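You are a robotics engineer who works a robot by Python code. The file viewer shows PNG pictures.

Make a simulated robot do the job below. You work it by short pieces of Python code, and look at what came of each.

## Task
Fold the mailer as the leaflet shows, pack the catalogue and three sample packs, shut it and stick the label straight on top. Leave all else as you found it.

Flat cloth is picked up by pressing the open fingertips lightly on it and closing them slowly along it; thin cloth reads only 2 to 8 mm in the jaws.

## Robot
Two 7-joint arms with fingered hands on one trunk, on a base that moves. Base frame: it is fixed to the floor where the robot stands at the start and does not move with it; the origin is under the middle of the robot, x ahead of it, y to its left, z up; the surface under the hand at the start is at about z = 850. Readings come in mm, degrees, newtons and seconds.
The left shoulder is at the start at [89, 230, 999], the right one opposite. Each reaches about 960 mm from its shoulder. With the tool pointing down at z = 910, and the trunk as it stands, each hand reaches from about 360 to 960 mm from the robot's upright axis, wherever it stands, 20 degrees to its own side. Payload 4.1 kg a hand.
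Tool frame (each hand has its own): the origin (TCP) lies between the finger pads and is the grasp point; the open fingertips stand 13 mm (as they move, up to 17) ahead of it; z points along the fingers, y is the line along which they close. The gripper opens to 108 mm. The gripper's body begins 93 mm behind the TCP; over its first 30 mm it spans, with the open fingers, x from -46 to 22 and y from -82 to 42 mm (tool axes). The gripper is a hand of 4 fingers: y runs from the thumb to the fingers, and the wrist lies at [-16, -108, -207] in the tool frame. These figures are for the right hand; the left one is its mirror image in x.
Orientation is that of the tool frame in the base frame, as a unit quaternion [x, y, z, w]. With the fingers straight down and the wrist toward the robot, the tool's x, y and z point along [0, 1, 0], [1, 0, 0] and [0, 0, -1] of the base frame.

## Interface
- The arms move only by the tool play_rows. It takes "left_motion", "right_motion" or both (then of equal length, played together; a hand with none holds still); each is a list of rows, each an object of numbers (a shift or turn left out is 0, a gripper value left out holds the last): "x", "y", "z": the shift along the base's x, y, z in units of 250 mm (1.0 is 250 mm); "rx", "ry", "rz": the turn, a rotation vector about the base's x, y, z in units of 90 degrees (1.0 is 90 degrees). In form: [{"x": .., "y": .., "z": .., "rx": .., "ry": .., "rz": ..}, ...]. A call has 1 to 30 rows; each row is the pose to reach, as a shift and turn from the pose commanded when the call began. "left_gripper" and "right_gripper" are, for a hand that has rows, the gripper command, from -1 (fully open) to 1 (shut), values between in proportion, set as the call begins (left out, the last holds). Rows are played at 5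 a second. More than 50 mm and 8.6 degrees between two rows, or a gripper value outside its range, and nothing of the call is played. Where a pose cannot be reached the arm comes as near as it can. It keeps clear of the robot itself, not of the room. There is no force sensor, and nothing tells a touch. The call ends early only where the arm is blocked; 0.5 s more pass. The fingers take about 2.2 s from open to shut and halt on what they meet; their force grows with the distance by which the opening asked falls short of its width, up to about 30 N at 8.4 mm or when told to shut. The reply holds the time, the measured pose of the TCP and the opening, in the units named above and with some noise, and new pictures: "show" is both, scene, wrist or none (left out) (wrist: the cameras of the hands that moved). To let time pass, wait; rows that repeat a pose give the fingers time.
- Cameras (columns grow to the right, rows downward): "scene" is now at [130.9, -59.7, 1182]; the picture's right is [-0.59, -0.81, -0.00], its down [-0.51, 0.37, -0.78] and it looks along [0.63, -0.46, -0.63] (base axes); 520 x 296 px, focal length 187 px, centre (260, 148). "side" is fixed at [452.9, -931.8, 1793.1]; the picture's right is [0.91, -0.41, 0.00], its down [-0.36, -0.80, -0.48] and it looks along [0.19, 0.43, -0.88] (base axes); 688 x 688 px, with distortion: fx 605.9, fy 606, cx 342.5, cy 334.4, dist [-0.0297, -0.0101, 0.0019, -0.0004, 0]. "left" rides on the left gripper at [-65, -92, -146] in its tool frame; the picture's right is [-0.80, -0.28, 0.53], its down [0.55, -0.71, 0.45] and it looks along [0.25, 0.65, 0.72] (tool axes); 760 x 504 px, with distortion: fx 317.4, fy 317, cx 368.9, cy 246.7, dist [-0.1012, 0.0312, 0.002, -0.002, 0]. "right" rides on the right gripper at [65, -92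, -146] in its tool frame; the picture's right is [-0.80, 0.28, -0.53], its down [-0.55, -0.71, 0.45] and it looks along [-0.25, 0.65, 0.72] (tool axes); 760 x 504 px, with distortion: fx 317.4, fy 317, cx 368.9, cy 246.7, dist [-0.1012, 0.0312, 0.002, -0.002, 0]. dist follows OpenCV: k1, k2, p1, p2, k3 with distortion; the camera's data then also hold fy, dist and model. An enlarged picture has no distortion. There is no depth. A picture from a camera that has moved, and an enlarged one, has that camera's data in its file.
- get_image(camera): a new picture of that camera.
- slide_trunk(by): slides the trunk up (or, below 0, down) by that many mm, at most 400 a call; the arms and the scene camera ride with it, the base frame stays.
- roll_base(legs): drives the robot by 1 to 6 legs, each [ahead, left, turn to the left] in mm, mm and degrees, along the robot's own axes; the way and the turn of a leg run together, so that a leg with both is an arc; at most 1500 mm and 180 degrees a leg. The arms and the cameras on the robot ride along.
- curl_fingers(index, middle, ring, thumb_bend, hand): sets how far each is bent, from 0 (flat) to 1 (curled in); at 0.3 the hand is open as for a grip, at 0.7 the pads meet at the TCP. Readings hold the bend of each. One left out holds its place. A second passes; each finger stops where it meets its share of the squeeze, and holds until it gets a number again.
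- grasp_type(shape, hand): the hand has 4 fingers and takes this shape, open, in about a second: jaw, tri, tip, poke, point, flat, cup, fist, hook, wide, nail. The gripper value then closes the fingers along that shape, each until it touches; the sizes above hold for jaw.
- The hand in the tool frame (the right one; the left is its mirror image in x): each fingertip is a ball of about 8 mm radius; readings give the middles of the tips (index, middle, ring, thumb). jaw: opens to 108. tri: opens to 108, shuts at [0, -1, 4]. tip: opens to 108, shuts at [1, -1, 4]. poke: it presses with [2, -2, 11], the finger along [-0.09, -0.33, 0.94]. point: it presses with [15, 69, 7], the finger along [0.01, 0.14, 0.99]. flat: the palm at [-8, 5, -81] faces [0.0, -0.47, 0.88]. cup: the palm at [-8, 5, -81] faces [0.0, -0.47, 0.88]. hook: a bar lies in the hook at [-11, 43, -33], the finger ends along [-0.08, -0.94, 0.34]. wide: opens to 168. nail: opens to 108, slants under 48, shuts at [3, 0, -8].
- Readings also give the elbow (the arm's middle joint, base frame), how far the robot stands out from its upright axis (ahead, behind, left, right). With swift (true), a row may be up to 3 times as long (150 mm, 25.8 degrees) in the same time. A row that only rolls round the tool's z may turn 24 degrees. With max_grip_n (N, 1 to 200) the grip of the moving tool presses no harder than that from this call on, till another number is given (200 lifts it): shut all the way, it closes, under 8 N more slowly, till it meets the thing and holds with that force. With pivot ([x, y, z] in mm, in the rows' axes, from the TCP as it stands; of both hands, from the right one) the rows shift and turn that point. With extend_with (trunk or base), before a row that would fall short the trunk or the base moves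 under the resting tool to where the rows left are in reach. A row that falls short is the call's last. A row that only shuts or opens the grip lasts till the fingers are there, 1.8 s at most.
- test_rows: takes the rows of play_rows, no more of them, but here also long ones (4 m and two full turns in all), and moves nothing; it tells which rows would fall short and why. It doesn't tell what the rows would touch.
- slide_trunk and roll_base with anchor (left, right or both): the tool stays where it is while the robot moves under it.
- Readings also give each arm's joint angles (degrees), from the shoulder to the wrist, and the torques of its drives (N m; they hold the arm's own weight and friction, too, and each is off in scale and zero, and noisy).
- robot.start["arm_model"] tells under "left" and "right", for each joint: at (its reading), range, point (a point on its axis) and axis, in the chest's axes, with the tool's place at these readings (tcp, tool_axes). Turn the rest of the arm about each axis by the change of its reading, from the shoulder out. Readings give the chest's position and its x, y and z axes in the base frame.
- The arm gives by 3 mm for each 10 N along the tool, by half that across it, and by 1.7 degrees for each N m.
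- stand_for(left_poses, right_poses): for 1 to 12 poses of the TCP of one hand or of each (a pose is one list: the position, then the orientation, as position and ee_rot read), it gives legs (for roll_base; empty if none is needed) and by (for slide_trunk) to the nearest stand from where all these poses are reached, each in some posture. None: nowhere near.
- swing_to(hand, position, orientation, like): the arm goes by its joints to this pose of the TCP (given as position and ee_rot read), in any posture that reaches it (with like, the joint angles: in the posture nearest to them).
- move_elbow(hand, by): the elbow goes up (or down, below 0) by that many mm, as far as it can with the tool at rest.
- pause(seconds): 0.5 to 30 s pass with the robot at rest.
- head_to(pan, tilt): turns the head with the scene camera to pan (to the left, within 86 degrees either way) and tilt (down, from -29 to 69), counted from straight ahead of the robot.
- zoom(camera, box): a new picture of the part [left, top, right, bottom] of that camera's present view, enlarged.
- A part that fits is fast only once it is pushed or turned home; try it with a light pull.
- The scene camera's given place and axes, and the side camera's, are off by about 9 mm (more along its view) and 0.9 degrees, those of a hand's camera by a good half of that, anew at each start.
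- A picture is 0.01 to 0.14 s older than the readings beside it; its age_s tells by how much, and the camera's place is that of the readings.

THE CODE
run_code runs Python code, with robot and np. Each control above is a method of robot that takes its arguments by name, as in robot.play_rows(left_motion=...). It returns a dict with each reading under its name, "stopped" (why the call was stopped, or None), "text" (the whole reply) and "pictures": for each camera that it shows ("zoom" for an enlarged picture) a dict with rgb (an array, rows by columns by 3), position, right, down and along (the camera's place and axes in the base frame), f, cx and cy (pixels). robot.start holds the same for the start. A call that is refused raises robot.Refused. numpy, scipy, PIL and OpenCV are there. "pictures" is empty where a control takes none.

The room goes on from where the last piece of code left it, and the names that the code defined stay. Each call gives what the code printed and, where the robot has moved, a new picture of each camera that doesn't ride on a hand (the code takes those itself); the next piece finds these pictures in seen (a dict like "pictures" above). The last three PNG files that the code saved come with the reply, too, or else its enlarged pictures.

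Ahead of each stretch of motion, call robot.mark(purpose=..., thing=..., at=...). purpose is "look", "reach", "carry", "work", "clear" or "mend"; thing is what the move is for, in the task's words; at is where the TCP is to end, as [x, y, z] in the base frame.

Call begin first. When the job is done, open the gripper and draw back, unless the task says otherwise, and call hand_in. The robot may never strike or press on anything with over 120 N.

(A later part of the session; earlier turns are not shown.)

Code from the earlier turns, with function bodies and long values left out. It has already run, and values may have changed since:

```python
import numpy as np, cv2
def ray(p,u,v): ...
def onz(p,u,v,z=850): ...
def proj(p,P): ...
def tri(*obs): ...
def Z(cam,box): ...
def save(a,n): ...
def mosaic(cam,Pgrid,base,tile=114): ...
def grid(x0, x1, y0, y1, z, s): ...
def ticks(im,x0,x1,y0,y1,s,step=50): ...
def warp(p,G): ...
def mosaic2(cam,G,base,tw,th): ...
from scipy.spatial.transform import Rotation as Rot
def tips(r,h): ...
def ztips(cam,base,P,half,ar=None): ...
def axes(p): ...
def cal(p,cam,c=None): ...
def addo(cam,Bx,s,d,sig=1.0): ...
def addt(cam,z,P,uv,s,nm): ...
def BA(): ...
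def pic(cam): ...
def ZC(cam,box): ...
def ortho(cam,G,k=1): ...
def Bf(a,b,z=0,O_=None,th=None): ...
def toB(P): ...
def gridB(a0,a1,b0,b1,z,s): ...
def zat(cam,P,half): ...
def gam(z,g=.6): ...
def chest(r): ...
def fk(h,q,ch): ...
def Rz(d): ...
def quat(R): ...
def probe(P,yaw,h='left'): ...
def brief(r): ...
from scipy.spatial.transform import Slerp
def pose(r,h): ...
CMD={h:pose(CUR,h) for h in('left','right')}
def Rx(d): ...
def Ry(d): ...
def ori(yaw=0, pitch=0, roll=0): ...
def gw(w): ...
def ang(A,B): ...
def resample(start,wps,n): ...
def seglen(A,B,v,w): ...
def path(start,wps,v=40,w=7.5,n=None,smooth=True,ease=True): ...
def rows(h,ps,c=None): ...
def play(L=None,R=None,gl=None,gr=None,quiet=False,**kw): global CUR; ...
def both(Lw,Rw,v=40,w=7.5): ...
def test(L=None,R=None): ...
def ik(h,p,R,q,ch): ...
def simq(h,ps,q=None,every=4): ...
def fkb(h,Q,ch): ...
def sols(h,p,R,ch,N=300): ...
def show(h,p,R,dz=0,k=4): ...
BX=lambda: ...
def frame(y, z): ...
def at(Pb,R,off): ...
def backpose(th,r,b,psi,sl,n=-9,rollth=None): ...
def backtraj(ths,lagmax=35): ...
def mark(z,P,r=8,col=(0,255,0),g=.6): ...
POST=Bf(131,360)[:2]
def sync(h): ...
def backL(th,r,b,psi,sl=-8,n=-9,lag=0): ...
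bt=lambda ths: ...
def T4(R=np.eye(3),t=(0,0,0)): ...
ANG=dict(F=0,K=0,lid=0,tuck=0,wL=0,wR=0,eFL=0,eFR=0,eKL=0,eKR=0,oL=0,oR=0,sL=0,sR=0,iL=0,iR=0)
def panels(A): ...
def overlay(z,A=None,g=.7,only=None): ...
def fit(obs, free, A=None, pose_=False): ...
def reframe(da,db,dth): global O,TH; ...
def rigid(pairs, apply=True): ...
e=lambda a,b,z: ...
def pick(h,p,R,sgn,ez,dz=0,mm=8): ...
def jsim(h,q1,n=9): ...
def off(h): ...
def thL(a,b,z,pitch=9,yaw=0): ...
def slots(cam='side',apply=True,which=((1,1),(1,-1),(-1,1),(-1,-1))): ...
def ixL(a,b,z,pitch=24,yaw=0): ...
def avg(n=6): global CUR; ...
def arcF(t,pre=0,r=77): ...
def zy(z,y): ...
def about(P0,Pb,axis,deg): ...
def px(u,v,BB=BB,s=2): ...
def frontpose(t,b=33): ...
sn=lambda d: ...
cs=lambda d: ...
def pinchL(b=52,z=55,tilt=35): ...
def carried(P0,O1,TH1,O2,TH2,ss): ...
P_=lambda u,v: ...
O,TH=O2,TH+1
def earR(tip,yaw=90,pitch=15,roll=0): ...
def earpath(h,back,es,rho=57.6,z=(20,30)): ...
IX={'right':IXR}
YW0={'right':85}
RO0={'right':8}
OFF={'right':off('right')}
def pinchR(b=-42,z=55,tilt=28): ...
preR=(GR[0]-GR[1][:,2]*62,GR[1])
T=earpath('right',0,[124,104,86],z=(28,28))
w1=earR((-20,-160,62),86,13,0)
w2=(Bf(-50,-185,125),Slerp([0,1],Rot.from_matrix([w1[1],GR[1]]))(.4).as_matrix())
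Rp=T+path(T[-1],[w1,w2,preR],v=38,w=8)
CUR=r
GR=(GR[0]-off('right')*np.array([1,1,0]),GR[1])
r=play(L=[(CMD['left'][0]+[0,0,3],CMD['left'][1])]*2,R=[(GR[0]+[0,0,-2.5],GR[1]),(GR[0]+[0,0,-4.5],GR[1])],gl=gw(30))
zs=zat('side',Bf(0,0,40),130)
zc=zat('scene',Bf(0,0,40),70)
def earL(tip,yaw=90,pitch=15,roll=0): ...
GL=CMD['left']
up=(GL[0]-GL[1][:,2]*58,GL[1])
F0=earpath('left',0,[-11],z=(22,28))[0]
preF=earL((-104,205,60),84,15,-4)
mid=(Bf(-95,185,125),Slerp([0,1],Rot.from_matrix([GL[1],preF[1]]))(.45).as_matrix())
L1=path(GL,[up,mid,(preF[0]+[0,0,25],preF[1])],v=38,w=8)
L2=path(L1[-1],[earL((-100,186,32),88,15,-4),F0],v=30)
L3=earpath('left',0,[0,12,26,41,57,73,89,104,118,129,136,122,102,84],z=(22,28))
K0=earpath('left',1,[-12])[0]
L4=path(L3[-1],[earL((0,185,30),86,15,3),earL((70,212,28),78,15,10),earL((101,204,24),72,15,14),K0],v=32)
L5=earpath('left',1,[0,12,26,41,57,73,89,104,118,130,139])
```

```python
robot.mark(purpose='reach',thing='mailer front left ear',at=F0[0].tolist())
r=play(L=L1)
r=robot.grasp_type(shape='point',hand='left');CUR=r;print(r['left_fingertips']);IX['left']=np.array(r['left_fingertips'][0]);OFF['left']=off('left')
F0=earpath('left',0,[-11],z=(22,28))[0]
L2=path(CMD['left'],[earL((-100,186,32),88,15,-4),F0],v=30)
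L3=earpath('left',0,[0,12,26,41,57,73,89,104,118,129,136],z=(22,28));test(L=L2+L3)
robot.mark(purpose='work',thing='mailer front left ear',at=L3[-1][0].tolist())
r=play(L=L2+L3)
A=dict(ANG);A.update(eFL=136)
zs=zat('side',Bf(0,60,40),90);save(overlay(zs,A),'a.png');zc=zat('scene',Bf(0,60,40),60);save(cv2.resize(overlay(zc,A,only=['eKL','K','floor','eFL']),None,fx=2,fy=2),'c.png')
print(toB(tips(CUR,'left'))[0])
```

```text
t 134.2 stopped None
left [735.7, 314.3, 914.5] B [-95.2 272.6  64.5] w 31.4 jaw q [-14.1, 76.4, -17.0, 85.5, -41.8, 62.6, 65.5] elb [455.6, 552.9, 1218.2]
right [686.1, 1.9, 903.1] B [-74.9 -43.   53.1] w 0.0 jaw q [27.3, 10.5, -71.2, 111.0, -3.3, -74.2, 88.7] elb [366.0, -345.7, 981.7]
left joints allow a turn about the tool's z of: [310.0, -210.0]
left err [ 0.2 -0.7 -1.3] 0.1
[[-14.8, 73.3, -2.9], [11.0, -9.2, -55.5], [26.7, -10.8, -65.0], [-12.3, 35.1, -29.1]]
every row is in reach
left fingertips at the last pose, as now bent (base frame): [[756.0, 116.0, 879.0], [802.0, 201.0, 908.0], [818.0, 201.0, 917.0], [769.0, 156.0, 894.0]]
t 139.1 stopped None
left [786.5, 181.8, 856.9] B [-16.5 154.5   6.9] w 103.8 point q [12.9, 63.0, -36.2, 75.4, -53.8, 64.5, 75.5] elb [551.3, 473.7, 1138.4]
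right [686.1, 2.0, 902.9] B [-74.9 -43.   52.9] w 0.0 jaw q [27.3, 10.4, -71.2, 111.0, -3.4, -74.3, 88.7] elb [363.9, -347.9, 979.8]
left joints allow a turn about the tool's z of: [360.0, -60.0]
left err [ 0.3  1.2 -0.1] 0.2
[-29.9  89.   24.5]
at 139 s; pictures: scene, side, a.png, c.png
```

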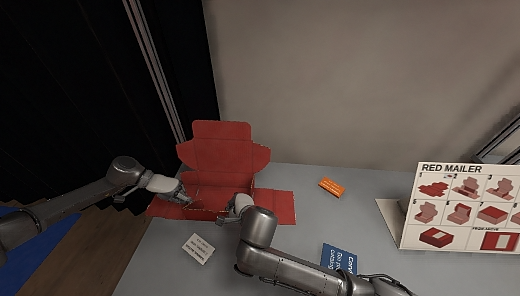

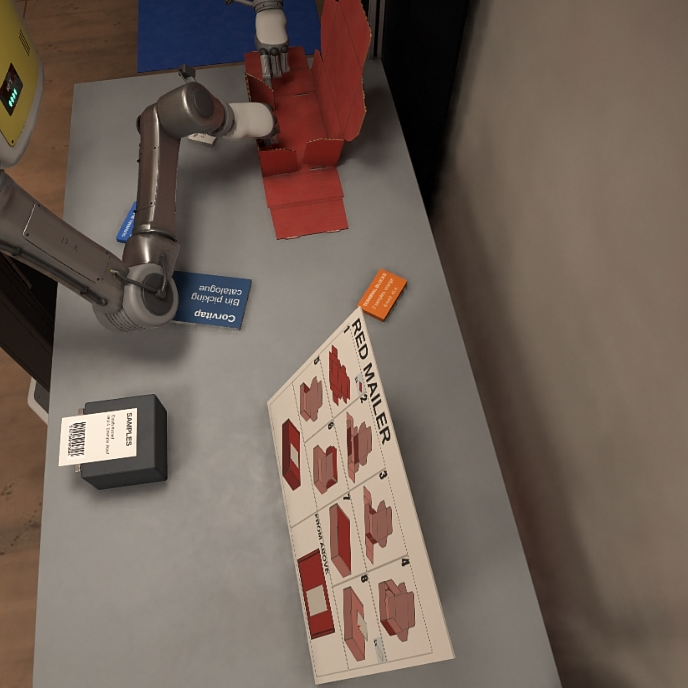

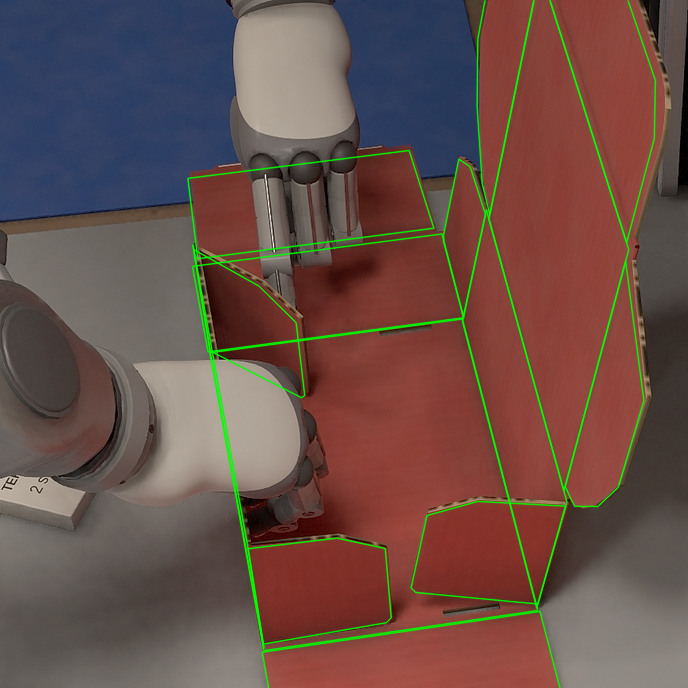

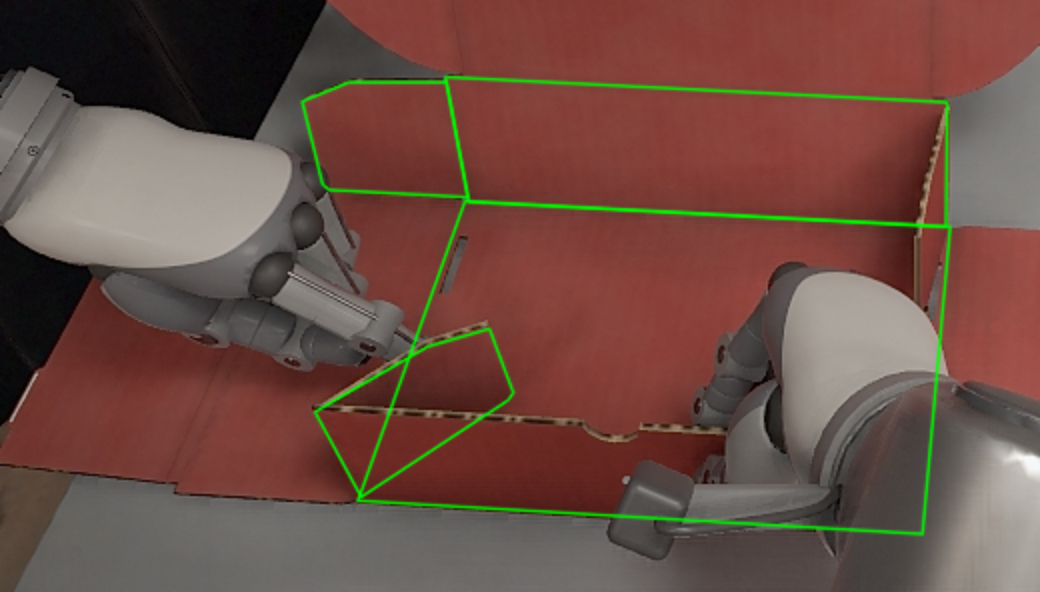

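```python
IX['left']=np.array(CUR['left_fingertips'][0]);OFF['left']=off('left');YW0['left']=68
L3=earpath('left',0,[122,102,84],z=(28,28))
K0=earpath('left',1,[-13])[0]
L4=path(L3[-1],[earL((5,185,30),80,15,3),earL((70,211,28),68,15,10),earL((103,203,24),66,15,14),K0],v=32)
L5=earpath('left',1,[0,12,26,41,57,73,89,104,118,130,139])
test(L=L3+L4+L5)
robot.mark(purpose='work',thing='mailer back left ear',at=L5[-1][0].tolist())
r=play(L=L3+L4+L5)
A=dict(ANG);A.update(eFL=90,eKL=136)
zs=zat('side',Bf(0,60,40),90);save(overlay(zs,A),'a.png');zc=zat('scene',Bf(0,60,40),60);save(cv2.resize(overlay(zc,A,only=['eKL','K','floor','eFL']),None,fx=2,fy=2),'c.png')
print(toB(tips(CUR,'left'))[0])
```

```text
every row is in reach
left fingertips at the last pose, as now bent (base frame): [[820.0, 97.0, 880.0], [825.0, 189.0, 919.0], [839.0, 197.0, 925.0], [814.0, 137.0, 899.0]]
t 143.8 stopped None
left [817.7, 163.7, 862.7] B [ 17.9 143.7  12.7] w 0.2 point q [7.2, 64.3, -33.3, 84.3, -55.0, 40.2, 94.4] elb [526.0, 487.2, 1141.8]
right [686.0, 2.0, 902.6] B [-75.  -43.   52.6] w 1.2 jaw q [27.3, 10.4, -71.2, 110.9, -3.4, -74.2, 88.7] elb [363.9, -347.9, 979.8]
left joints allow a turn about the tool's z of: [360.0, -30.0]
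left err [-1.5 -0.5  0. ] 0.3
[32.7 77.  31. ]
at 144 s; pictures: scene, side, a.png, c.png
```

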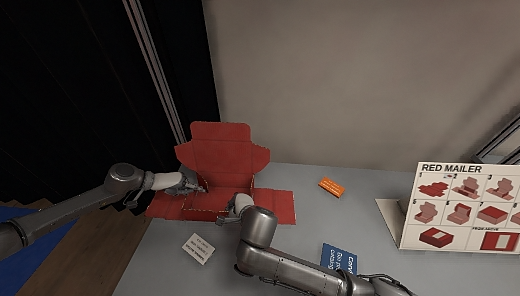

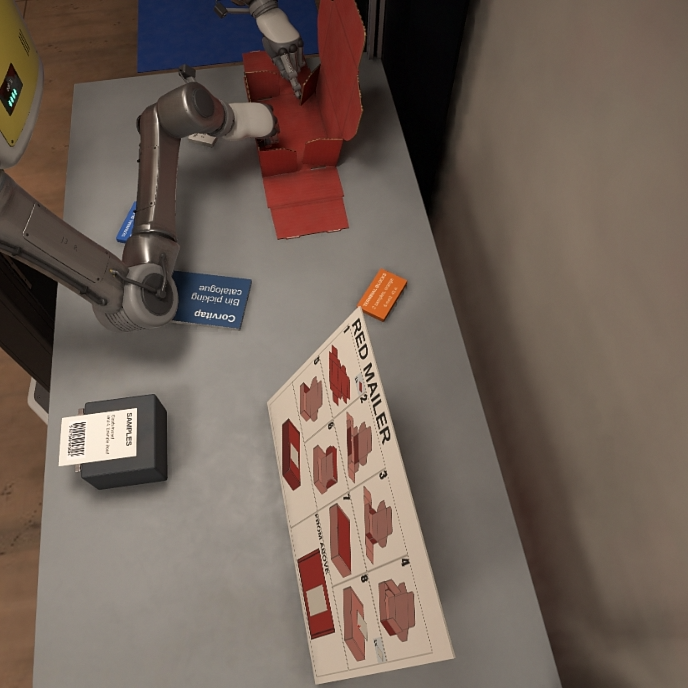

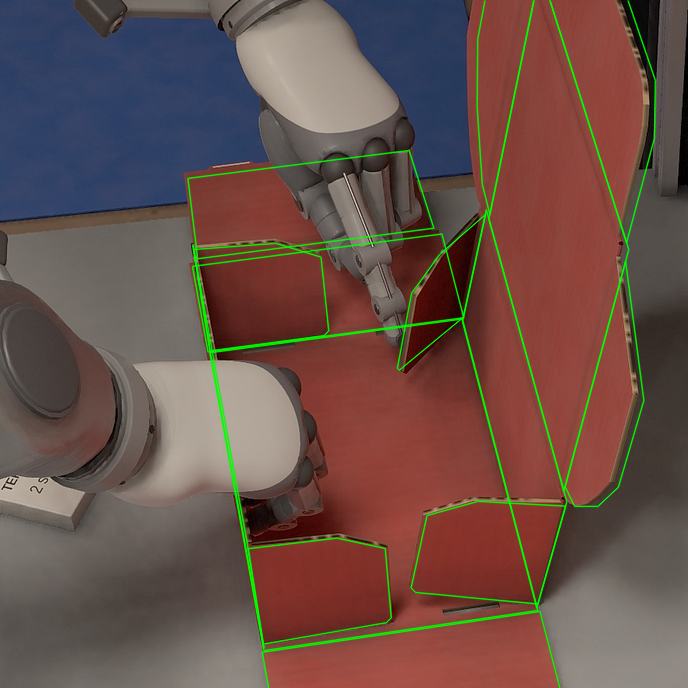

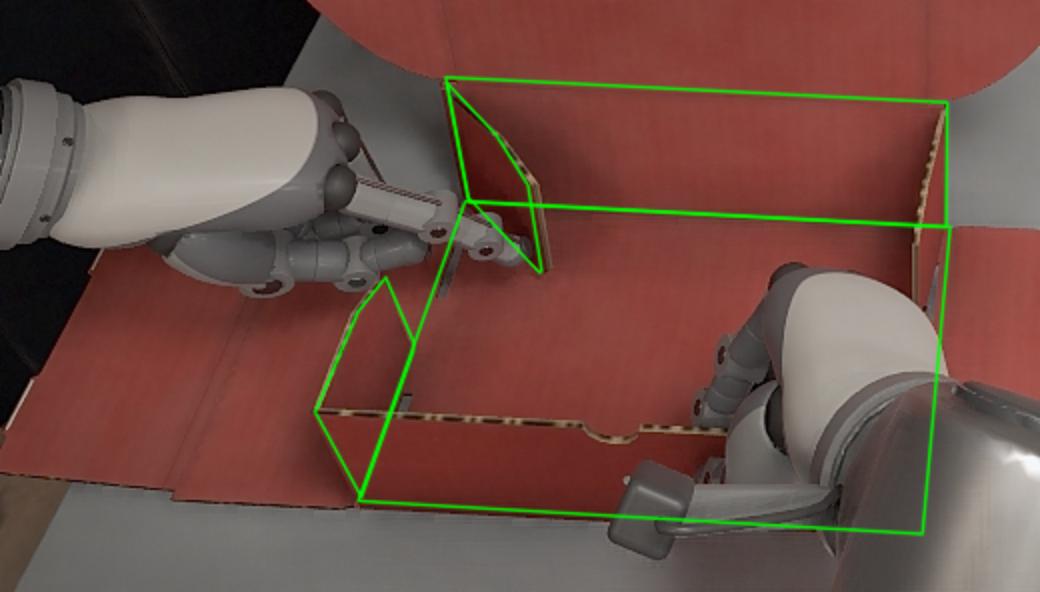

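```python
ANG.update(eFL=90,eKL=94,K=79)
def mtip(w): return np.array([0,w/2+8,4.])
def sidepose(h,b,z,pitch,w,yaw=90,a=0):
    s=1 if h=='left' else -1
    p,R=at((a,s*b,z),ori(-s*yaw,pitch),mtip(w)+[s*9.5,0,0]);return p-OFF[h],R
def tipP1(th):
    t=np.radians(th);E=np.array([121+159.3*np.cos(t)-1.5,1.5+159.3*np.sin(t)-15.5])
    r=np.interp(th,[25,55,90],[152,143,138]);n=np.interp(th,[25,55,90],[14,11,10])
    Q=np.array([121+r*np.cos(t)+n*np.sin(t),1.5+r*np.sin(t)-n*np.cos(t)])
    k=np.clip((th-20)/20,0,1);return E*(1-k)+Q*k
def tipP2(g,r,n=9.5):
    t=np.radians(g);c=np.array([np.interp(g,[0,90,180],[121,117,114.7]),np.interp(g,[0,60,120],[83,81,78.5])])
    return c+r*np.array([-np.sin(t),np.cos(t)])+n*np.array([np.cos(t),np.sin(t)])
for th in(0,20,30,40,55,90): print(th,tipP1(th))
for g,r in((0,55),(30,54),(60,52),(90,49),(110,50),(135,57),(160,56),(180,54)): print(g,tipP2(g,r))
L3=earpath('left',1,[124,104,84],z=(30,30))
pre=sidepose('left',300,38,15,108,78)
L4=L3+path(L3[-1],[earL((10,190,45),74,15,0),pre],v=40)
L5=path(pre,[sidepose('left',294,-14,15,108,80),sidepose('left',*tipP1(0),15,108,80)],v=20)
L6=[sidepose('left',*tipP1(t),np.interp(t,[15,55],[15,24]),108,np.interp(t,[10,50],[80,90])) for t in(3,9,17,26,36,46)]
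simq('left',L4+L5+L6,every=3);test(L=L4+L5+L6)
BB=(-150,150,130,340);save(ticks(ortho('scene',gridB(*BB,0,3)),*BB,3,50),'a.png')
```

```text
0 [278.8 -14. ]
20 [269.2  40.5]
30 [257.8  65.4]
40 [242.   86.7]
55 [212.  112.3]
90 [131.  139.5]
0 [130.5 138. ]
30 [100.9 133.5]
60 [ 78.1 115.2]
90 [68.  89.2]
110 [66.3 70.7]
135 [68.8 44.9]
160 [87.1 29.1]
180 [105.2  24.5]
left 2 [  8  64 -31  75 -50  54  82] e 0 elbB [-330.  400.  291.] wrB [-18. 353. 184.]
left 5 [  6  68 -28  64 -44  68  71] e 0 elbB [-340.  414.  312.] wrB [-29. 452. 199.]
left 8 [ 10  66 -31  48 -43  79  59] e 0 elbB [-325.  404.  301.] wrB [-37. 514. 174.]
left 11 [ 11  63 -32  46 -45  78  57] e 0 elbB [-318.  392.  284.] wrB [-32. 495. 146.]
left 14 [ 10  67 -31  54 -44  79  62] e 0 elbB [-326.  408.  310.] wrB [-25. 490. 191.]
left 17 [ 12  69 -30  59 -42  85  64] e 0 elbB [-313.  410.  323.] wrB [  2. 467. 230.]
every row is in reach
left fingertips at the last pose, as now bent (base frame): [[793.0, 252.0, 954.0], [838.0, 339.0, 982.0], [855.0, 341.0, 988.0], [806.0, 293.0, 968.0]]
at 144 s; pictures: scene, side, a.png
```

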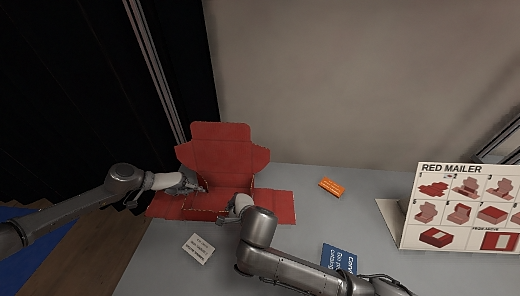

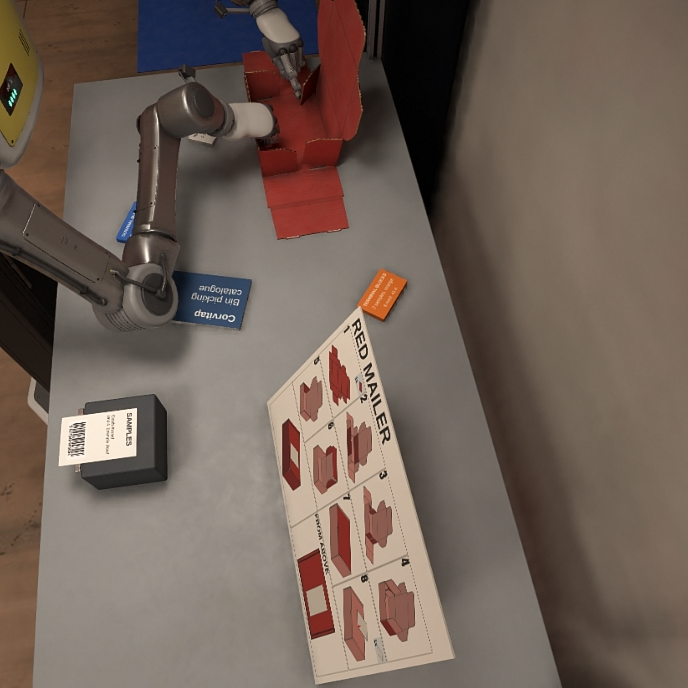

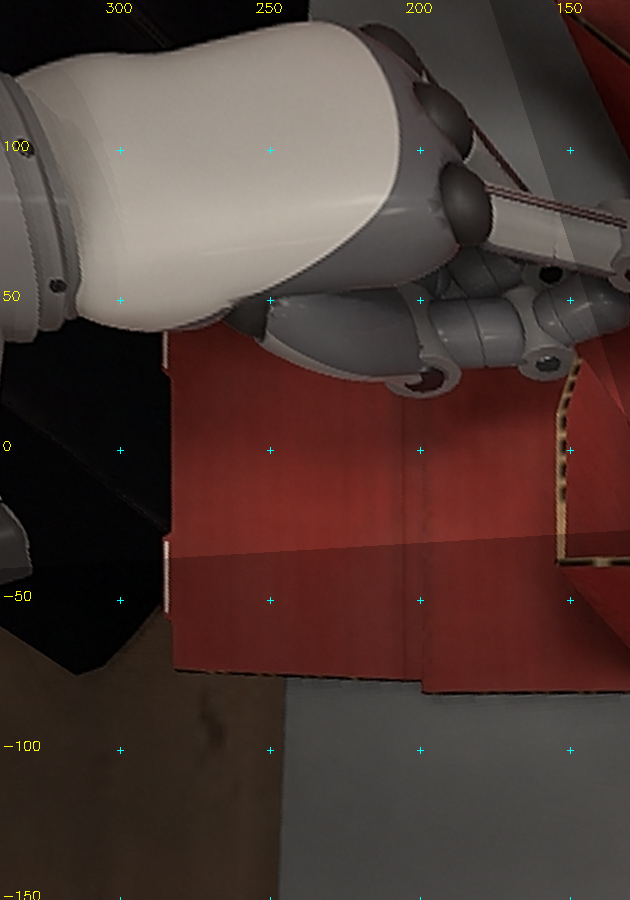

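```python
print(O,TH,ANG)
print(CUR); print(CMD); print(OFF)
s=pic('scene'); sd=pic('side')
save(sd['rgb'],'a.png'); save(s['rgb'],'b.png')
```

```text
[768.6  27.4   0. ] -12.70733773103064 {'F': 90, 'K': 79, 'lid': np.float64(0.581136866137938), 'tuck': 0, 'wL': np.float64(4.994897775880512), 'wR': 0, 'eFL': 90, 'eFR': 92, 'eKL': 94, 'eKR': 96, 'oL': 0, 'oR': 0, 'sL': 0, 'sR': 0, 'iL': 0, 'iR': 0}
{'stopped': None, 'text': "t: 143.8\nleft_position: [817.7, 163.7, 862.7]\nleft_ee_rot: [0.985, 0.116, 0.014, 0.129]\nleft_gripper_width: 0.2\nleft_shape: point\nleft_bend: [0.26, 0.99, 1.0, 0.98]\nleft_fingertips: [[-16.2, 68.9, -0.6], [11.1, -7.7, -61.4], [27.5, -11.4, -67.7], [-11.2, 34.0, -28.4]]\nleft_joint angles: [7.2, 64.3, -33.3, 84.3, -55.0, 40.2, 94.4]\nleft_joint torques: [11.98, 13.35, 7.51, 4.24, 1.65, -0.14, -0.32]\nleft_elbow: [526.0, 487.2, 1141.8]\nright_position: [686.0, 2.0, 902.6]\nright_ee_rot: [0.756, 0.608, 0.19, -0.15]\nright_gripper_width: 1.2\nright_shape: jaw\nright_bend: [0.7, 0.7, 0.7, 0.69]\nright_fingertips: [[8.8, 5.8, 4.3], [-9.6, 8.3, 3.3], [-26.1, 7.2, -0.2], [0.6, -7.1, 2.4]]\nright_joint angles: [27.3, 10.4, -71.2, 110.9, -3.4, -74.2, 88.7]\nright_joint torques: [10.69, -2.71, 0.9, 5.79, -0.59, -0.43, 0.28]\nright_elbow: [363.9, -347.9, 979.8]\nleft joints allow a turn about the tool's z of: [360.0, -30.0]\ntrunk travel left (down, up): [-823.0, 117.0]\nrobot x, y, heading: [207.7, -4.9, -19.8]\nstands out: [564.0, 289.0, 652.0, 331.0]\nchest position: [210.8, -6.6, 1316.1]\nchest axes: [[0.9414, -0.3373, -0.0022], [0.3373, 0.9414, -0.0019], [0.0027, 0.0011, 1.0]]\nhead pan, tilt: [10.0, 41.9]", 't': 143.8, 'left_position': [817.7, 163.7, 862.7], 'left_ee_rot': [0.985, 0.116, 0.014, 0.129], 'left_gripper_width': 0.2, 'left_shape': 'point',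 'left_bend': [0.26, 0.99, 1.0, 0.98], 'left_fingertips': [[-16.2, 68.9, -0.6], [11.1, -7.7, -61.4], [27.5, -11.4, -67.7], [-11.2, 34.0, -28.4]], 'left_joint angles': [7.2, 64.3, -33.3, 84.3, -55.0, 40.2, 94.4], 'left_joint torques': [11.98, 13.35, 7.51, 4.24, 1.65, -0.14, -0.32], 'left_elbow': [526.0, 487.2, 1141.8], 'right_position': [686.0, 2.0, 902.6], 'right_ee_rot': [0.756, 0.608, 0.19, -0.15], 'right_gripper_width': 1.2, 'right_shape': 'jaw', 'right_bend': [0.7, 0.7, 0.7, 0.69], 'right_fingertips': [[8.8, 5.8, 4.3], [-9.6, 8.3, 3.3], [-26.1, 7.2, -0.2], [0.6, -7.1, 2.4]], 'right_joint angles': [27.3, 10.4, -71.2, 110.9, -3.4, -74.2, 88.7], 'right_joint torques': [10.69, -2.71, 0.9, 5.79, -0.59, -0.43, 0.28], 'right_elbow': [363.9, -347.9, 979.8], "left joints allow a turn about the tool's z of": [360.0, -30.0], 'trunk travel left (down, up)': [-823.0, 117.0], 'robot x, y, heading': [207.7, -4.9, -19.8], 'stands out': [564.0, 289.0, 652.0, 331.0], 'chest position': [210.8, -6.6, 1316.1], 'chest axes': [[0.9414, -0.3373, -0.0022], [0.3373, 0.9414, -0.0019], [0.0027, 0.0011, 1.0]], 'head pan, tilt': [10.0, 41.9], 'pictures': {}}
{'left': (array([819.3, 163.9, 862.7]), array([[ 1. ,  0.2,  0.1],
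       [ 0.2, -0.9, -0.3],
       [ 0. ,  0.3, -1. ]])), 'right': (array([686.2,   2.4, 900.5]), array([[ 0.2,  1. ,  0.1],
       [ 0.9, -0.2,  0.5],
       [ 0.5,  0. , -0.9]]))}
{'right': array([ 0.5,  0.8, -1.5]), 'left': array([ 0.6,  1.1, -0.1])}
at 144 s; pictures: a.png, b.png
```

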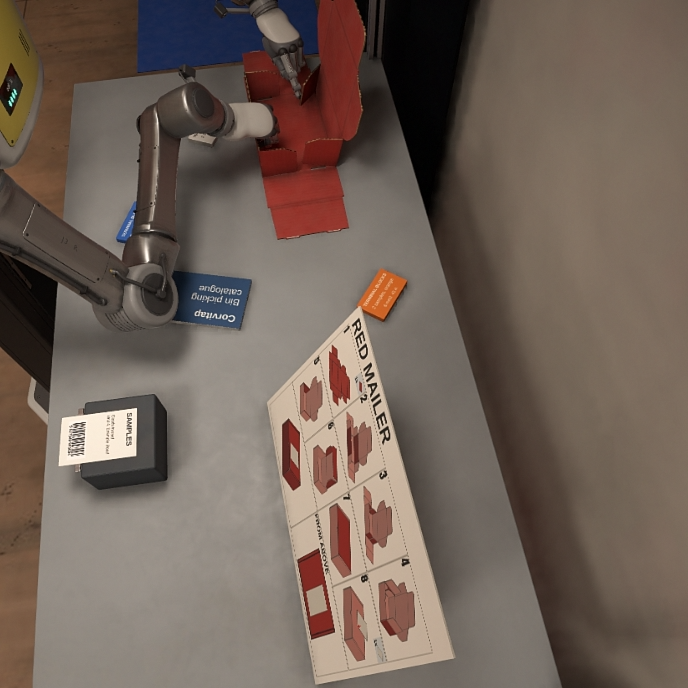

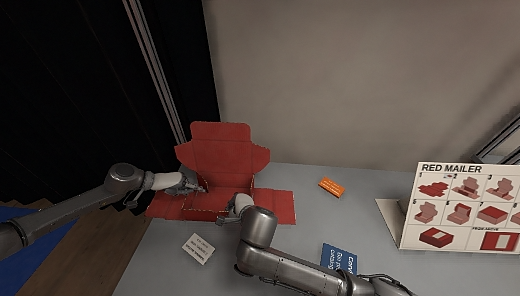

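```python
np.set_printoptions(precision=2,suppress=True,linewidth=200)
for nm in ['L4','L5','L6']:
    print(nm,len(globals()[nm]))
    for p,R in globals()[nm]:
        print(toB(p), (BX().T@R)[:,2],(BX().T@R)[:,1])
z=zat('scene',Bf(0,0,40),95); save(gam(z,.7),'a.png')
z2=zat('side',Bf(0,40,40),115); save(gam(z2,.7),'b.png')
```

```text
L4 8
[ 14.01 157.48  12.68] [ 0.1  -0.24 -0.97] [ 0.38 -0.89  0.26]
[ 12.34 177.42  12.68] [ 0.09 -0.24 -0.97] [ 0.33 -0.91  0.26]
[ 16.19 197.66  12.68] [ 0.08 -0.25 -0.97] [ 0.3  -0.92  0.26]
[ 11.09 224.87  22.3 ] [ 0.08 -0.25 -0.97] [ 0.29 -0.92  0.26]
[  3.93 258.38  27.68] [ 0.07 -0.25 -0.97] [ 0.26 -0.93  0.26]
[ -4.82 294.48  27.57] [ 0.06 -0.25 -0.97] [ 0.24 -0.94  0.26]
[-14.02 328.44  27.02] [ 0.06 -0.25 -0.97] [ 0.22 -0.94  0.26]
[-22.29 356.41  25.94] [ 0.05 -0.25 -0.97] [ 0.2  -0.94  0.26]
L5 4
[-21.68 356.11   1.92] [ 0.05 -0.25 -0.97] [ 0.19 -0.95  0.26]
[-21.04 354.41 -18.56] [ 0.05 -0.25 -0.97] [ 0.18 -0.95  0.26]
[-20.26 351.13 -26.06] [ 0.04 -0.25 -0.97] [ 0.17 -0.95  0.26]
[-20.26 335.94 -26.06] [ 0.04 -0.25 -0.97] [ 0.17 -0.95  0.26]
L6 6
[-20.26 335.72 -17.72] [ 0.04 -0.25 -0.97] [ 0.17 -0.95  0.26]
[-20.26 333.98  -1.14] [ 0.04 -0.25 -0.97] [ 0.17 -0.95  0.26]
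[-18.46 329.47  20.04] [ 0.04 -0.26 -0.96] [ 0.14 -0.95  0.27]
[-16.09 320.72  41.06] [ 0.03 -0.3  -0.95] [ 0.1  -0.95  0.3 ]
[-13.46 306.6   61.67] [ 0.02 -0.34 -0.94] [ 0.06 -0.94  0.34]
[-10.86 288.38  78.68] [ 0.01 -0.37 -0.93] [ 0.02 -0.93  0.37]
at 144 s; pictures: a.png, b.png
```

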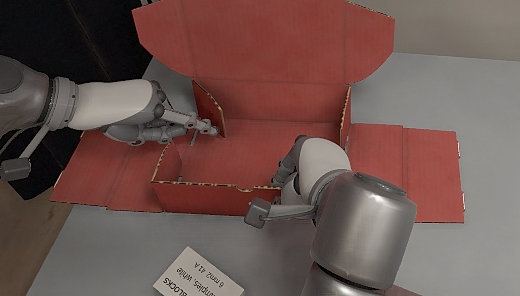

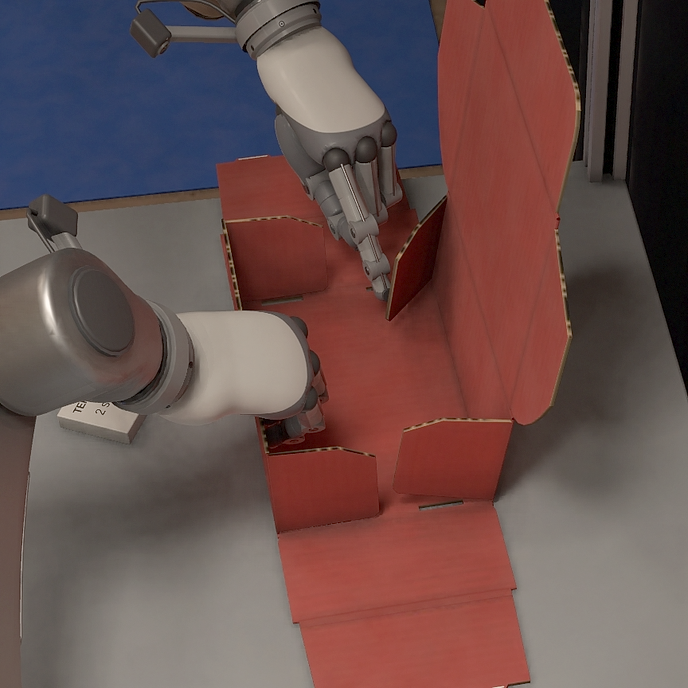

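```python
robot.mark(purpose='reach',thing='mailer left side wall',at=[float(x) for x in L5[-1][0]])
r=play(L=L4)
r=robot.grasp_type(shape='jaw',hand='left');CUR=r;brief(r)
print(toB(tips(r,'left')))
slots()
z=zat('scene',Bf(0,80,40),95); save(overlay(z),'a.png')
z2=zat('side',Bf(0,140,40),100); save(overlay(z2),'b.png')
```

```text
t 145.9 stopped None
left [824.8, 379.8, 877.5] B [-22.68 356.1   27.5 ] w 0.2 point q [7.3, 68.7, -28.8, 52.0, -42.2, 78.7, 61.5] elb [528.7, 501.5, 1169.8]
right [685.8, 3.2, 904.3] B [-75.43 -41.85  54.3 ] w 1.1 jaw q [27.2, 10.5, -71.3, 110.8, -3.4, -74.0, 88.7] elb [364.9, -347.0, 981.2]
left joints allow a turn about the tool's z of: [260.0, -90.0]
left err [-0.39 -0.31  1.56] 0.1
t 146.8 stopped None
left [824.5, 379.9, 877.3] B [-22.99 356.14  27.3 ] w 101.7 jaw q [7.3, 68.8, -28.9, 52.2, -42.3, 78.5, 61.7] elb [528.7, 501.5, 1169.8]
right [685.8, 3.3, 904.4] B [-75.45 -41.75  54.4 ] w 1.1 jaw q [27.2, 10.5, -71.3, 110.8, -3.4, -74.0, 88.7] elb [364.9, -347.0, 981.2]
[[-19.24 295.96  39.31]
 [ -1.24 305.39  35.59]
 [ 15.92 310.33  38.6 ]
 [-27.55 408.5    9.01]]
3 slots [[39.2, 114.8], [40.0, -113.6], [-41.9, 114.6]]
da,db [-0.81  0.43] dth 0.28 res [[-0.2, 0.1], [-0.0, -0.1], [0.3, -0.0]]
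at 147 s; pictures: scene, side, a.png, b.png
```

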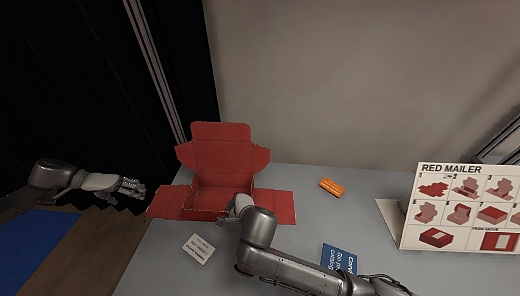

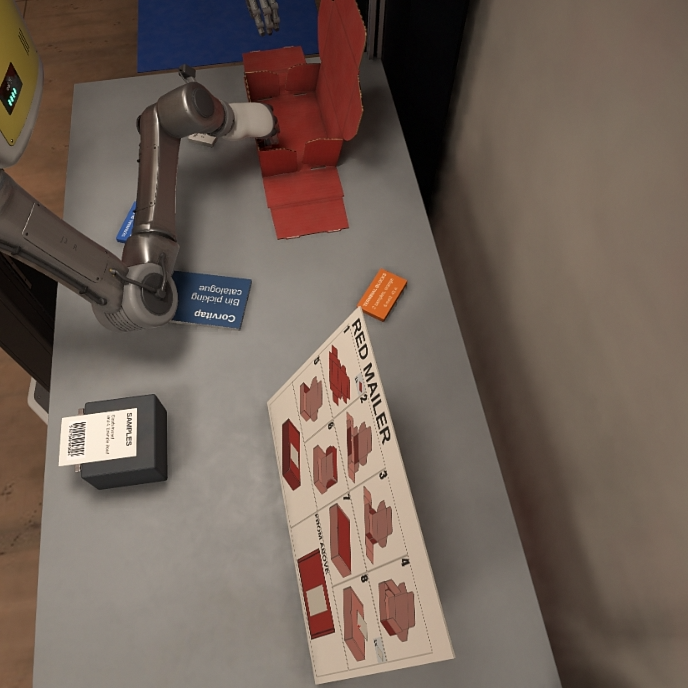

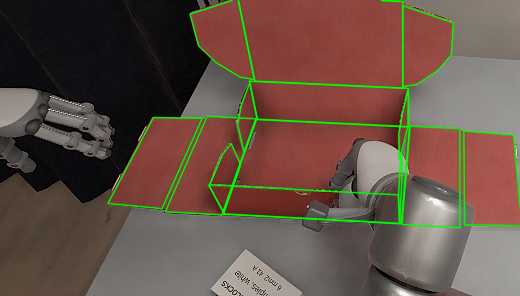

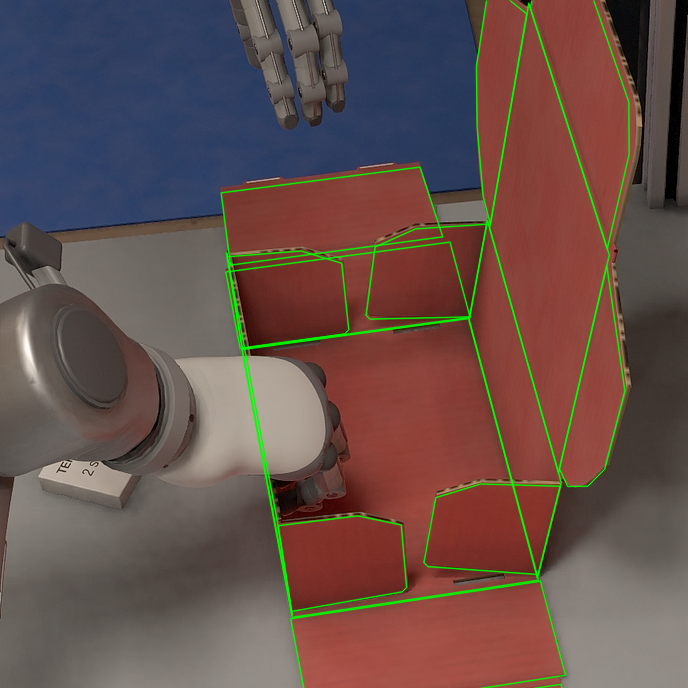

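```python
r=play(L=L5,quiet=True)
print(toB(tips(r,'left')))
robot.mark(purpose='work',thing='mailer left side wall',at=[float(x) for x in L6[-1][0]])
r=play(L=L6)
print(toB(tips(r,'left')))
ANG['oL']=46
z=zat('scene',Bf(0,120,60),80); save(overlay(z,only=['oL','iL','floor']),'a.png')
z2=zat('side',Bf(0,160,60),100); save(overlay(z2,only=['oL','iL','floor']),'b.png')
save(gam(pic('left'),.7),'c.png')
```

```text
left err [0.79 3.76 0.66] 0.5
[[-15.25 278.86 -13.43]
 [  3.81 289.23 -15.77]
 [ 20.92 283.93  -9.89]
 [-20.67 397.37 -43.64]]
t 150.4 stopped None
left [822.4, 312.2, 929.3] B [ -7.92 289.24  79.3 ] w 103.8 jaw q [12.1, 68.8, -29.0, 58.3, -42.2, 86.0, 63.9] elb [550.4, 494.9, 1170.1]
right [686.4, 1.4, 903.7] B [-73.85 -43.55  53.7 ] w 1.4 jaw q [27.3, 10.5, -71.1, 111.2, -3.2, -74.5, 88.7] elb [365.4, -347.9, 979.1]
left joints allow a turn about the tool's z of: [250.0, -90.0]
left err [0.72 1.24 0.62] 0.2
[[-16.04 231.12  98.34]
 [  2.07 230.66  98.93]
 [ 20.47 230.65 101.93]
 [ -2.06 344.48  54.29]]
at 150 s; pictures: scene, side, a.png, b.png, c.png
```

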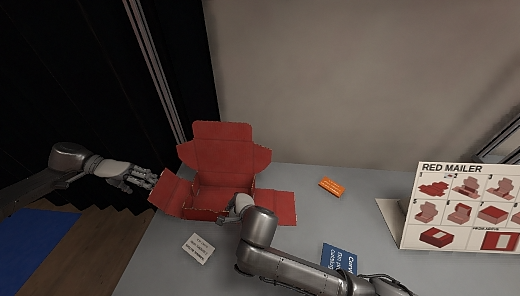

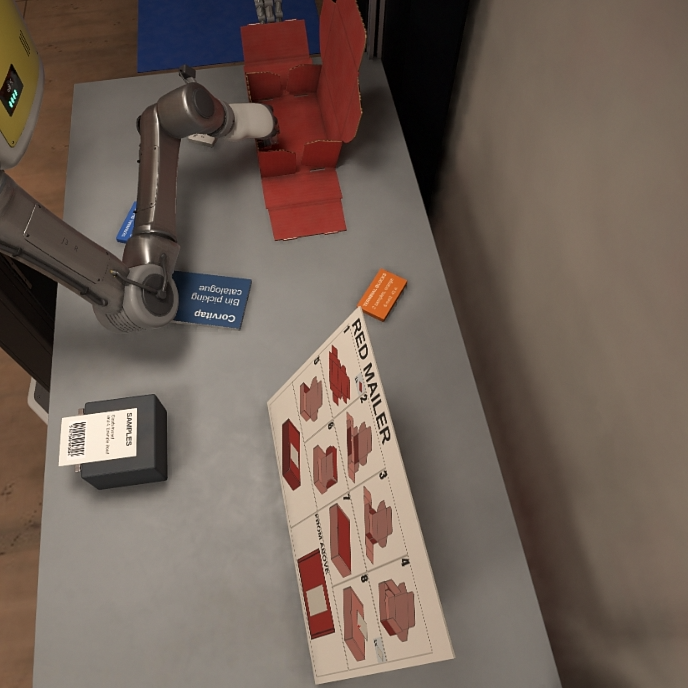

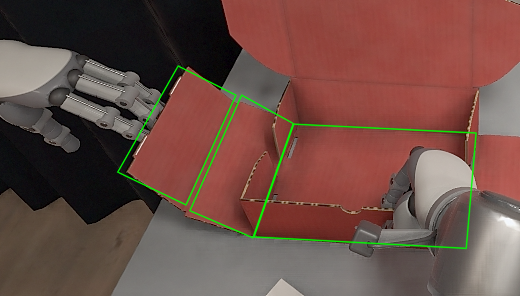

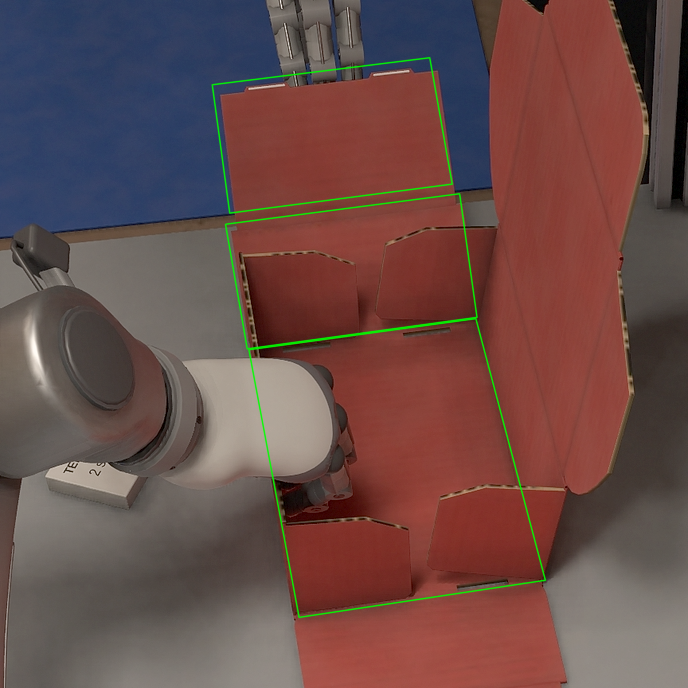

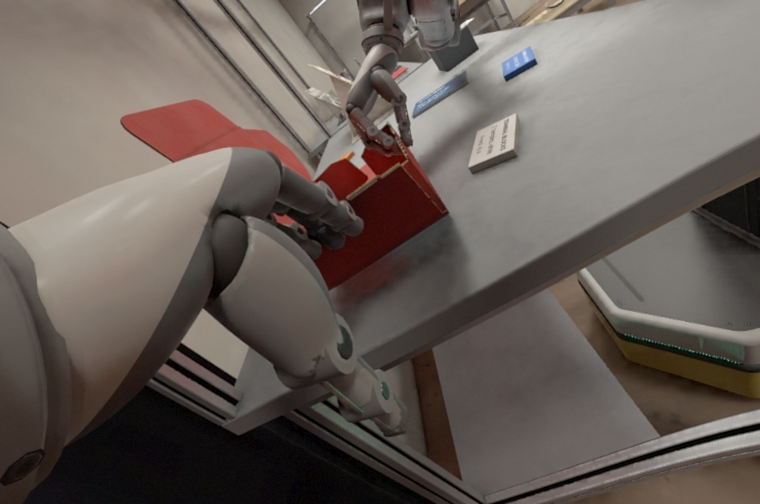

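```python
slots()
A,_=fit([(z2,'iL',1,221,95),(z2,'iL',2,437,71)],['oL','iL'])
ANG.update(A)
z=zat('scene',Bf(0,120,60),70); save(overlay(z),'a.png')
z2=zat('side',Bf(0,100,60),100); save(overlay(z2),'b.png')
print(toB(tips(CUR,'left')),toB(tips(CUR,'right')))
print(CUR['left_fingertips'],CUR['left_bend'])
print([ (w,mtip(w)) for w in (0,20,51,80,108)])
```

```text
3 slots [[42.0, 110.0], [37.6, -118.2], [-38.9, 111.9]]
da,db [-0.6  -3.24] dth -1.09 res [[-0.2, 0.2], [-0.0, -0.1], [0.2, -0.1]]
{'oL': 30.8, 'iL': 29.7} res mm [-0.9  0.2  0.  -0.1]
[[-19.91 234.02  98.34]
 [ -1.8  233.91  98.93]
 [ 16.6  234.24 101.93]
 [ -8.1  347.63  54.29]] [[-66.86 -31.8   54.04]
 [-65.1  -49.47  46.44]
 [-66.89 -65.26  41.35]
 [-80.7  -39.93  51.77]]
[[-9.0, 60.9, 4.1], [9.1, 61.8, 3.8], [27.5, 63.2, 1.1], [6.7, -60.5, 2.5]] [0.31, 0.3, 0.3, 0.31]
[(0, array([0., 8., 4.])), (20, array([ 0., 18.,  4.])), (51, array([ 0. , 33.5,  4. ])), (80, array([ 0., 48.,  4.])), (108, array([ 0., 62.,  4.]))]
at 150 s; pictures: a.png, b.png
```

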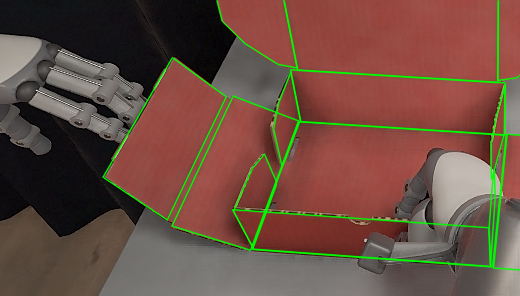

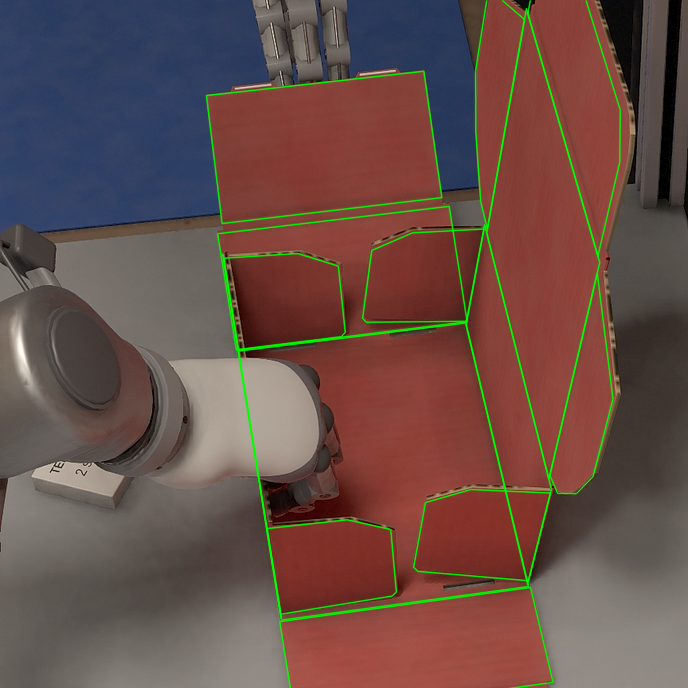

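```python
def mtip(w): return np.array([0,w/2+8,4.+4*np.sin(np.pi*w/108)])
U=lambda d:np.array([np.cos(np.radians(d)),np.sin(np.radians(d))])
def chain(th,g,r,n=9.):
    return np.array([121,1.5])+77*U(th)+6.3*U(th+g/2)+r*U(th+g)+n*U(th+g-90)
def thumbof(P,p,w): return P+(w+15)*np.array([cs(p),-sn(p)])
OFF['left']=np.array(off('left'))*0.7
print(OFF, toB(CMD['right'][0]),toB(CUR['right_position']))
ks=[(31,30,67.5,22),(45,30,67,25),(60,31,66,28),(75,32,65,31),(89,36,63,34),(90,55,61,34)]
N=9;ss=np.linspace(0,len(ks)-1,N+1)[1:];K=np.array(ks,float)
L7=[]
for i,s_ in enumerate(ss):
    th,g,r_,p=[np.interp(s_,np.arange(len(ks)),K[:,j]) for j in range(4)]
    w=max(60,108-49*0.2*(i+1));P=chain(th,g,r_)
    L7.append(sidepose('left',P[0],P[1],p,w,a=-1));print(np.round([th,g,r_,p,w]),P,thumbof(P,p,w),toB(L7[-1][0]))
R7=path(CMD['right'],[(CMD['right'][0]+e(-3.5,0,0),CMD['right'][1])],n=N)
test(L7,R7);simq('left',L7,every=3)
for g,r_ in[(55,61),(70,59),(90,56),(105,54),(120,54),(138,56),(150,56)]:
    P=chain(90,g,r_);c=(131.5-P[0])/75;p=np.degrees(np.arccos(min(c,1)));print(g,P,round(p),thumbof(P,p,60))
```

```text
{'right': array([ 0.52,  0.83, -1.54]), 'left': array([0.68, 0.74, 0.44])} [-72.9  -40.79  50.5 ] [-72.47 -41.7   53.7 ]
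[39. 30. 67. 24. 98.] [217.47 114.21] [321.15  68.77] [-10.98 270.95  95.55]
[47. 30. 67. 25. 88.] [200.89 126.11] [294.34  81.87] [-10.98 249.82 108.91]
[55. 31. 66. 27. 79.] [181.27 135.97] [264.67  93.48] [-10.98 225.72 120.32]
[63. 31. 66. 29. 69.] [160.51 142.78] [234.04 102.58] [-10.98 200.5  128.7 ]
[72. 32. 65. 30. 60.] [139.08 146.41] [203.81 108.54] [-10.98 175.   133.64]
[80. 33. 64. 32. 60.] [117.26 146.25] [180.87 106.5 ] [-10.98 152.82 132.41]
[87. 36. 63. 34. 60.] [ 95.89 142.43] [158.31 100.85] [-10.98 131.04 127.53]
[89. 44. 62. 34. 60.] [ 82.85 135.35] [145.03  93.41] [-10.98 117.91 120.25]
[90. 55. 61. 34. 60.] [ 73.28 126.45] [135.46  84.51] [-10.98 108.35 111.35]
every row is in reach
left fingertips at the last pose, as now bent (base frame): [[761.0, 83.0, 992.0], [777.0, 80.0, 992.0], [795.0, 75.0, 996.0], [799.0, 179.0, 926.0]]
right fingertips at the last pose, as now bent (base frame): [[690.0, 12.0, 901.0], [687.0, -5.0, 893.0], [683.0, -22.0, 887.0], [675.0, 7.0, 899.0]]
left 2 [ 11  69 -27  70 -40  82  71] e 0 elbB [-322.  408.  322.] wrB [  5. 416. 255.]
left 5 [ 11  66 -26  79 -39  75  77] e 0 elbB [-322.  399.  302.] wrB [  5. 354. 250.]
left 8 [ 12  61 -28  81 -41  71  77] e 0 elbB [-317.  384.  277.] wrB [  5. 314. 222.]
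55 [ 73.28 126.45] 39 [131.5   79.16]
70 [ 65.02 112.3 ] 28 [131.5   77.57]
90 [60.55 91.95] 19 [131.5   67.66]
105 [61.51 77.05] 21 [131.5   50.09]
120 [64.28 62.44] 26 [131.5   29.18]
138 [70.96 45.16] 36 [131.5    0.89]
150 [79.12 36.13] 46 [131.5  -17.55]
at 150 s; pictures: scene, side
```

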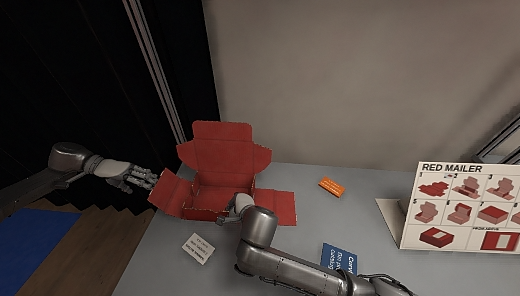

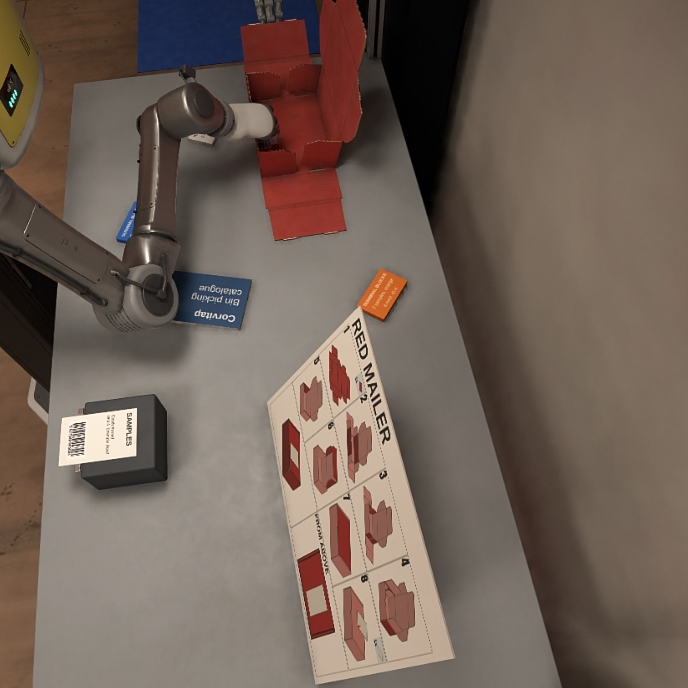

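```python
robot.mark(purpose='work',thing='mailer left side wall',at=[float(x) for x in L7[-1][0]])
r=play(L7,R7,gl=gw(60))
print(toB(tips(r,'left')),toB(tips(r,'right')),r['left_fingertips'])
ANG.update(oL=90,sL=27,iL=28)
slots()
z=zat('scene',Bf(0,80,60),60); save(overlay(z),'a.png')
z2=zat('side',Bf(0,60,60),90); save(overlay(z2),'b.png')
save(gam(pic('left'),.7),'c.png')
```

```text
t 152.8 stopped None
left [783.8, 134.7, 961.7] B [ -8.93 110.68 111.7 ] w 59.8 jaw q [11.2, 61.2, -27.3, 80.5, -41.3, 71.7, 76.8] elb [544.0, 471.6, 1128.7]
right [681.8, 3.2, 903.0] B [-77.36 -41.03  53.  ] w 0.7 jaw q [26.9, 10.4, -71.4, 111.4, -3.8, -74.6, 88.8] elb [364.7, -344.2, 978.3]
left joints allow a turn about the tool's z of: [270.0, -80.0]|right joints allow a turn about the tool's z of: [30.0, -280.0]
left err [2.05 2.33 0.35] 0.2
right err [-0.96 -0.23  2.5 ] 0.3
[[-16.63  77.19 128.52]
 [  1.08  77.11 130.09]
 [ 17.48  77.57 132.63]
 [ -5.55 141.03  88.21]] [[-71.75 -31.13  53.36]
 [-70.59 -48.02  44.48]
 [-71.76 -64.59  40.66]
 [-84.3  -38.89  51.91]] [[-7.6, 37.2, 4.7], [10.1, 38.1, 3.4], [26.5, 39.1, 1.0], [3.3, -38.3, 2.6]]
3 slots [[41.2, 114.0], [39.3, -114.3], [-39.8, 114.8]]
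da,db [-0.16  0.18] dth -0.43 res [[-0.2, 0.1], [-0.0, -0.1], [0.2, -0.0]]
at 153 s; pictures: scene, side, a.png, b.png, c.png
```

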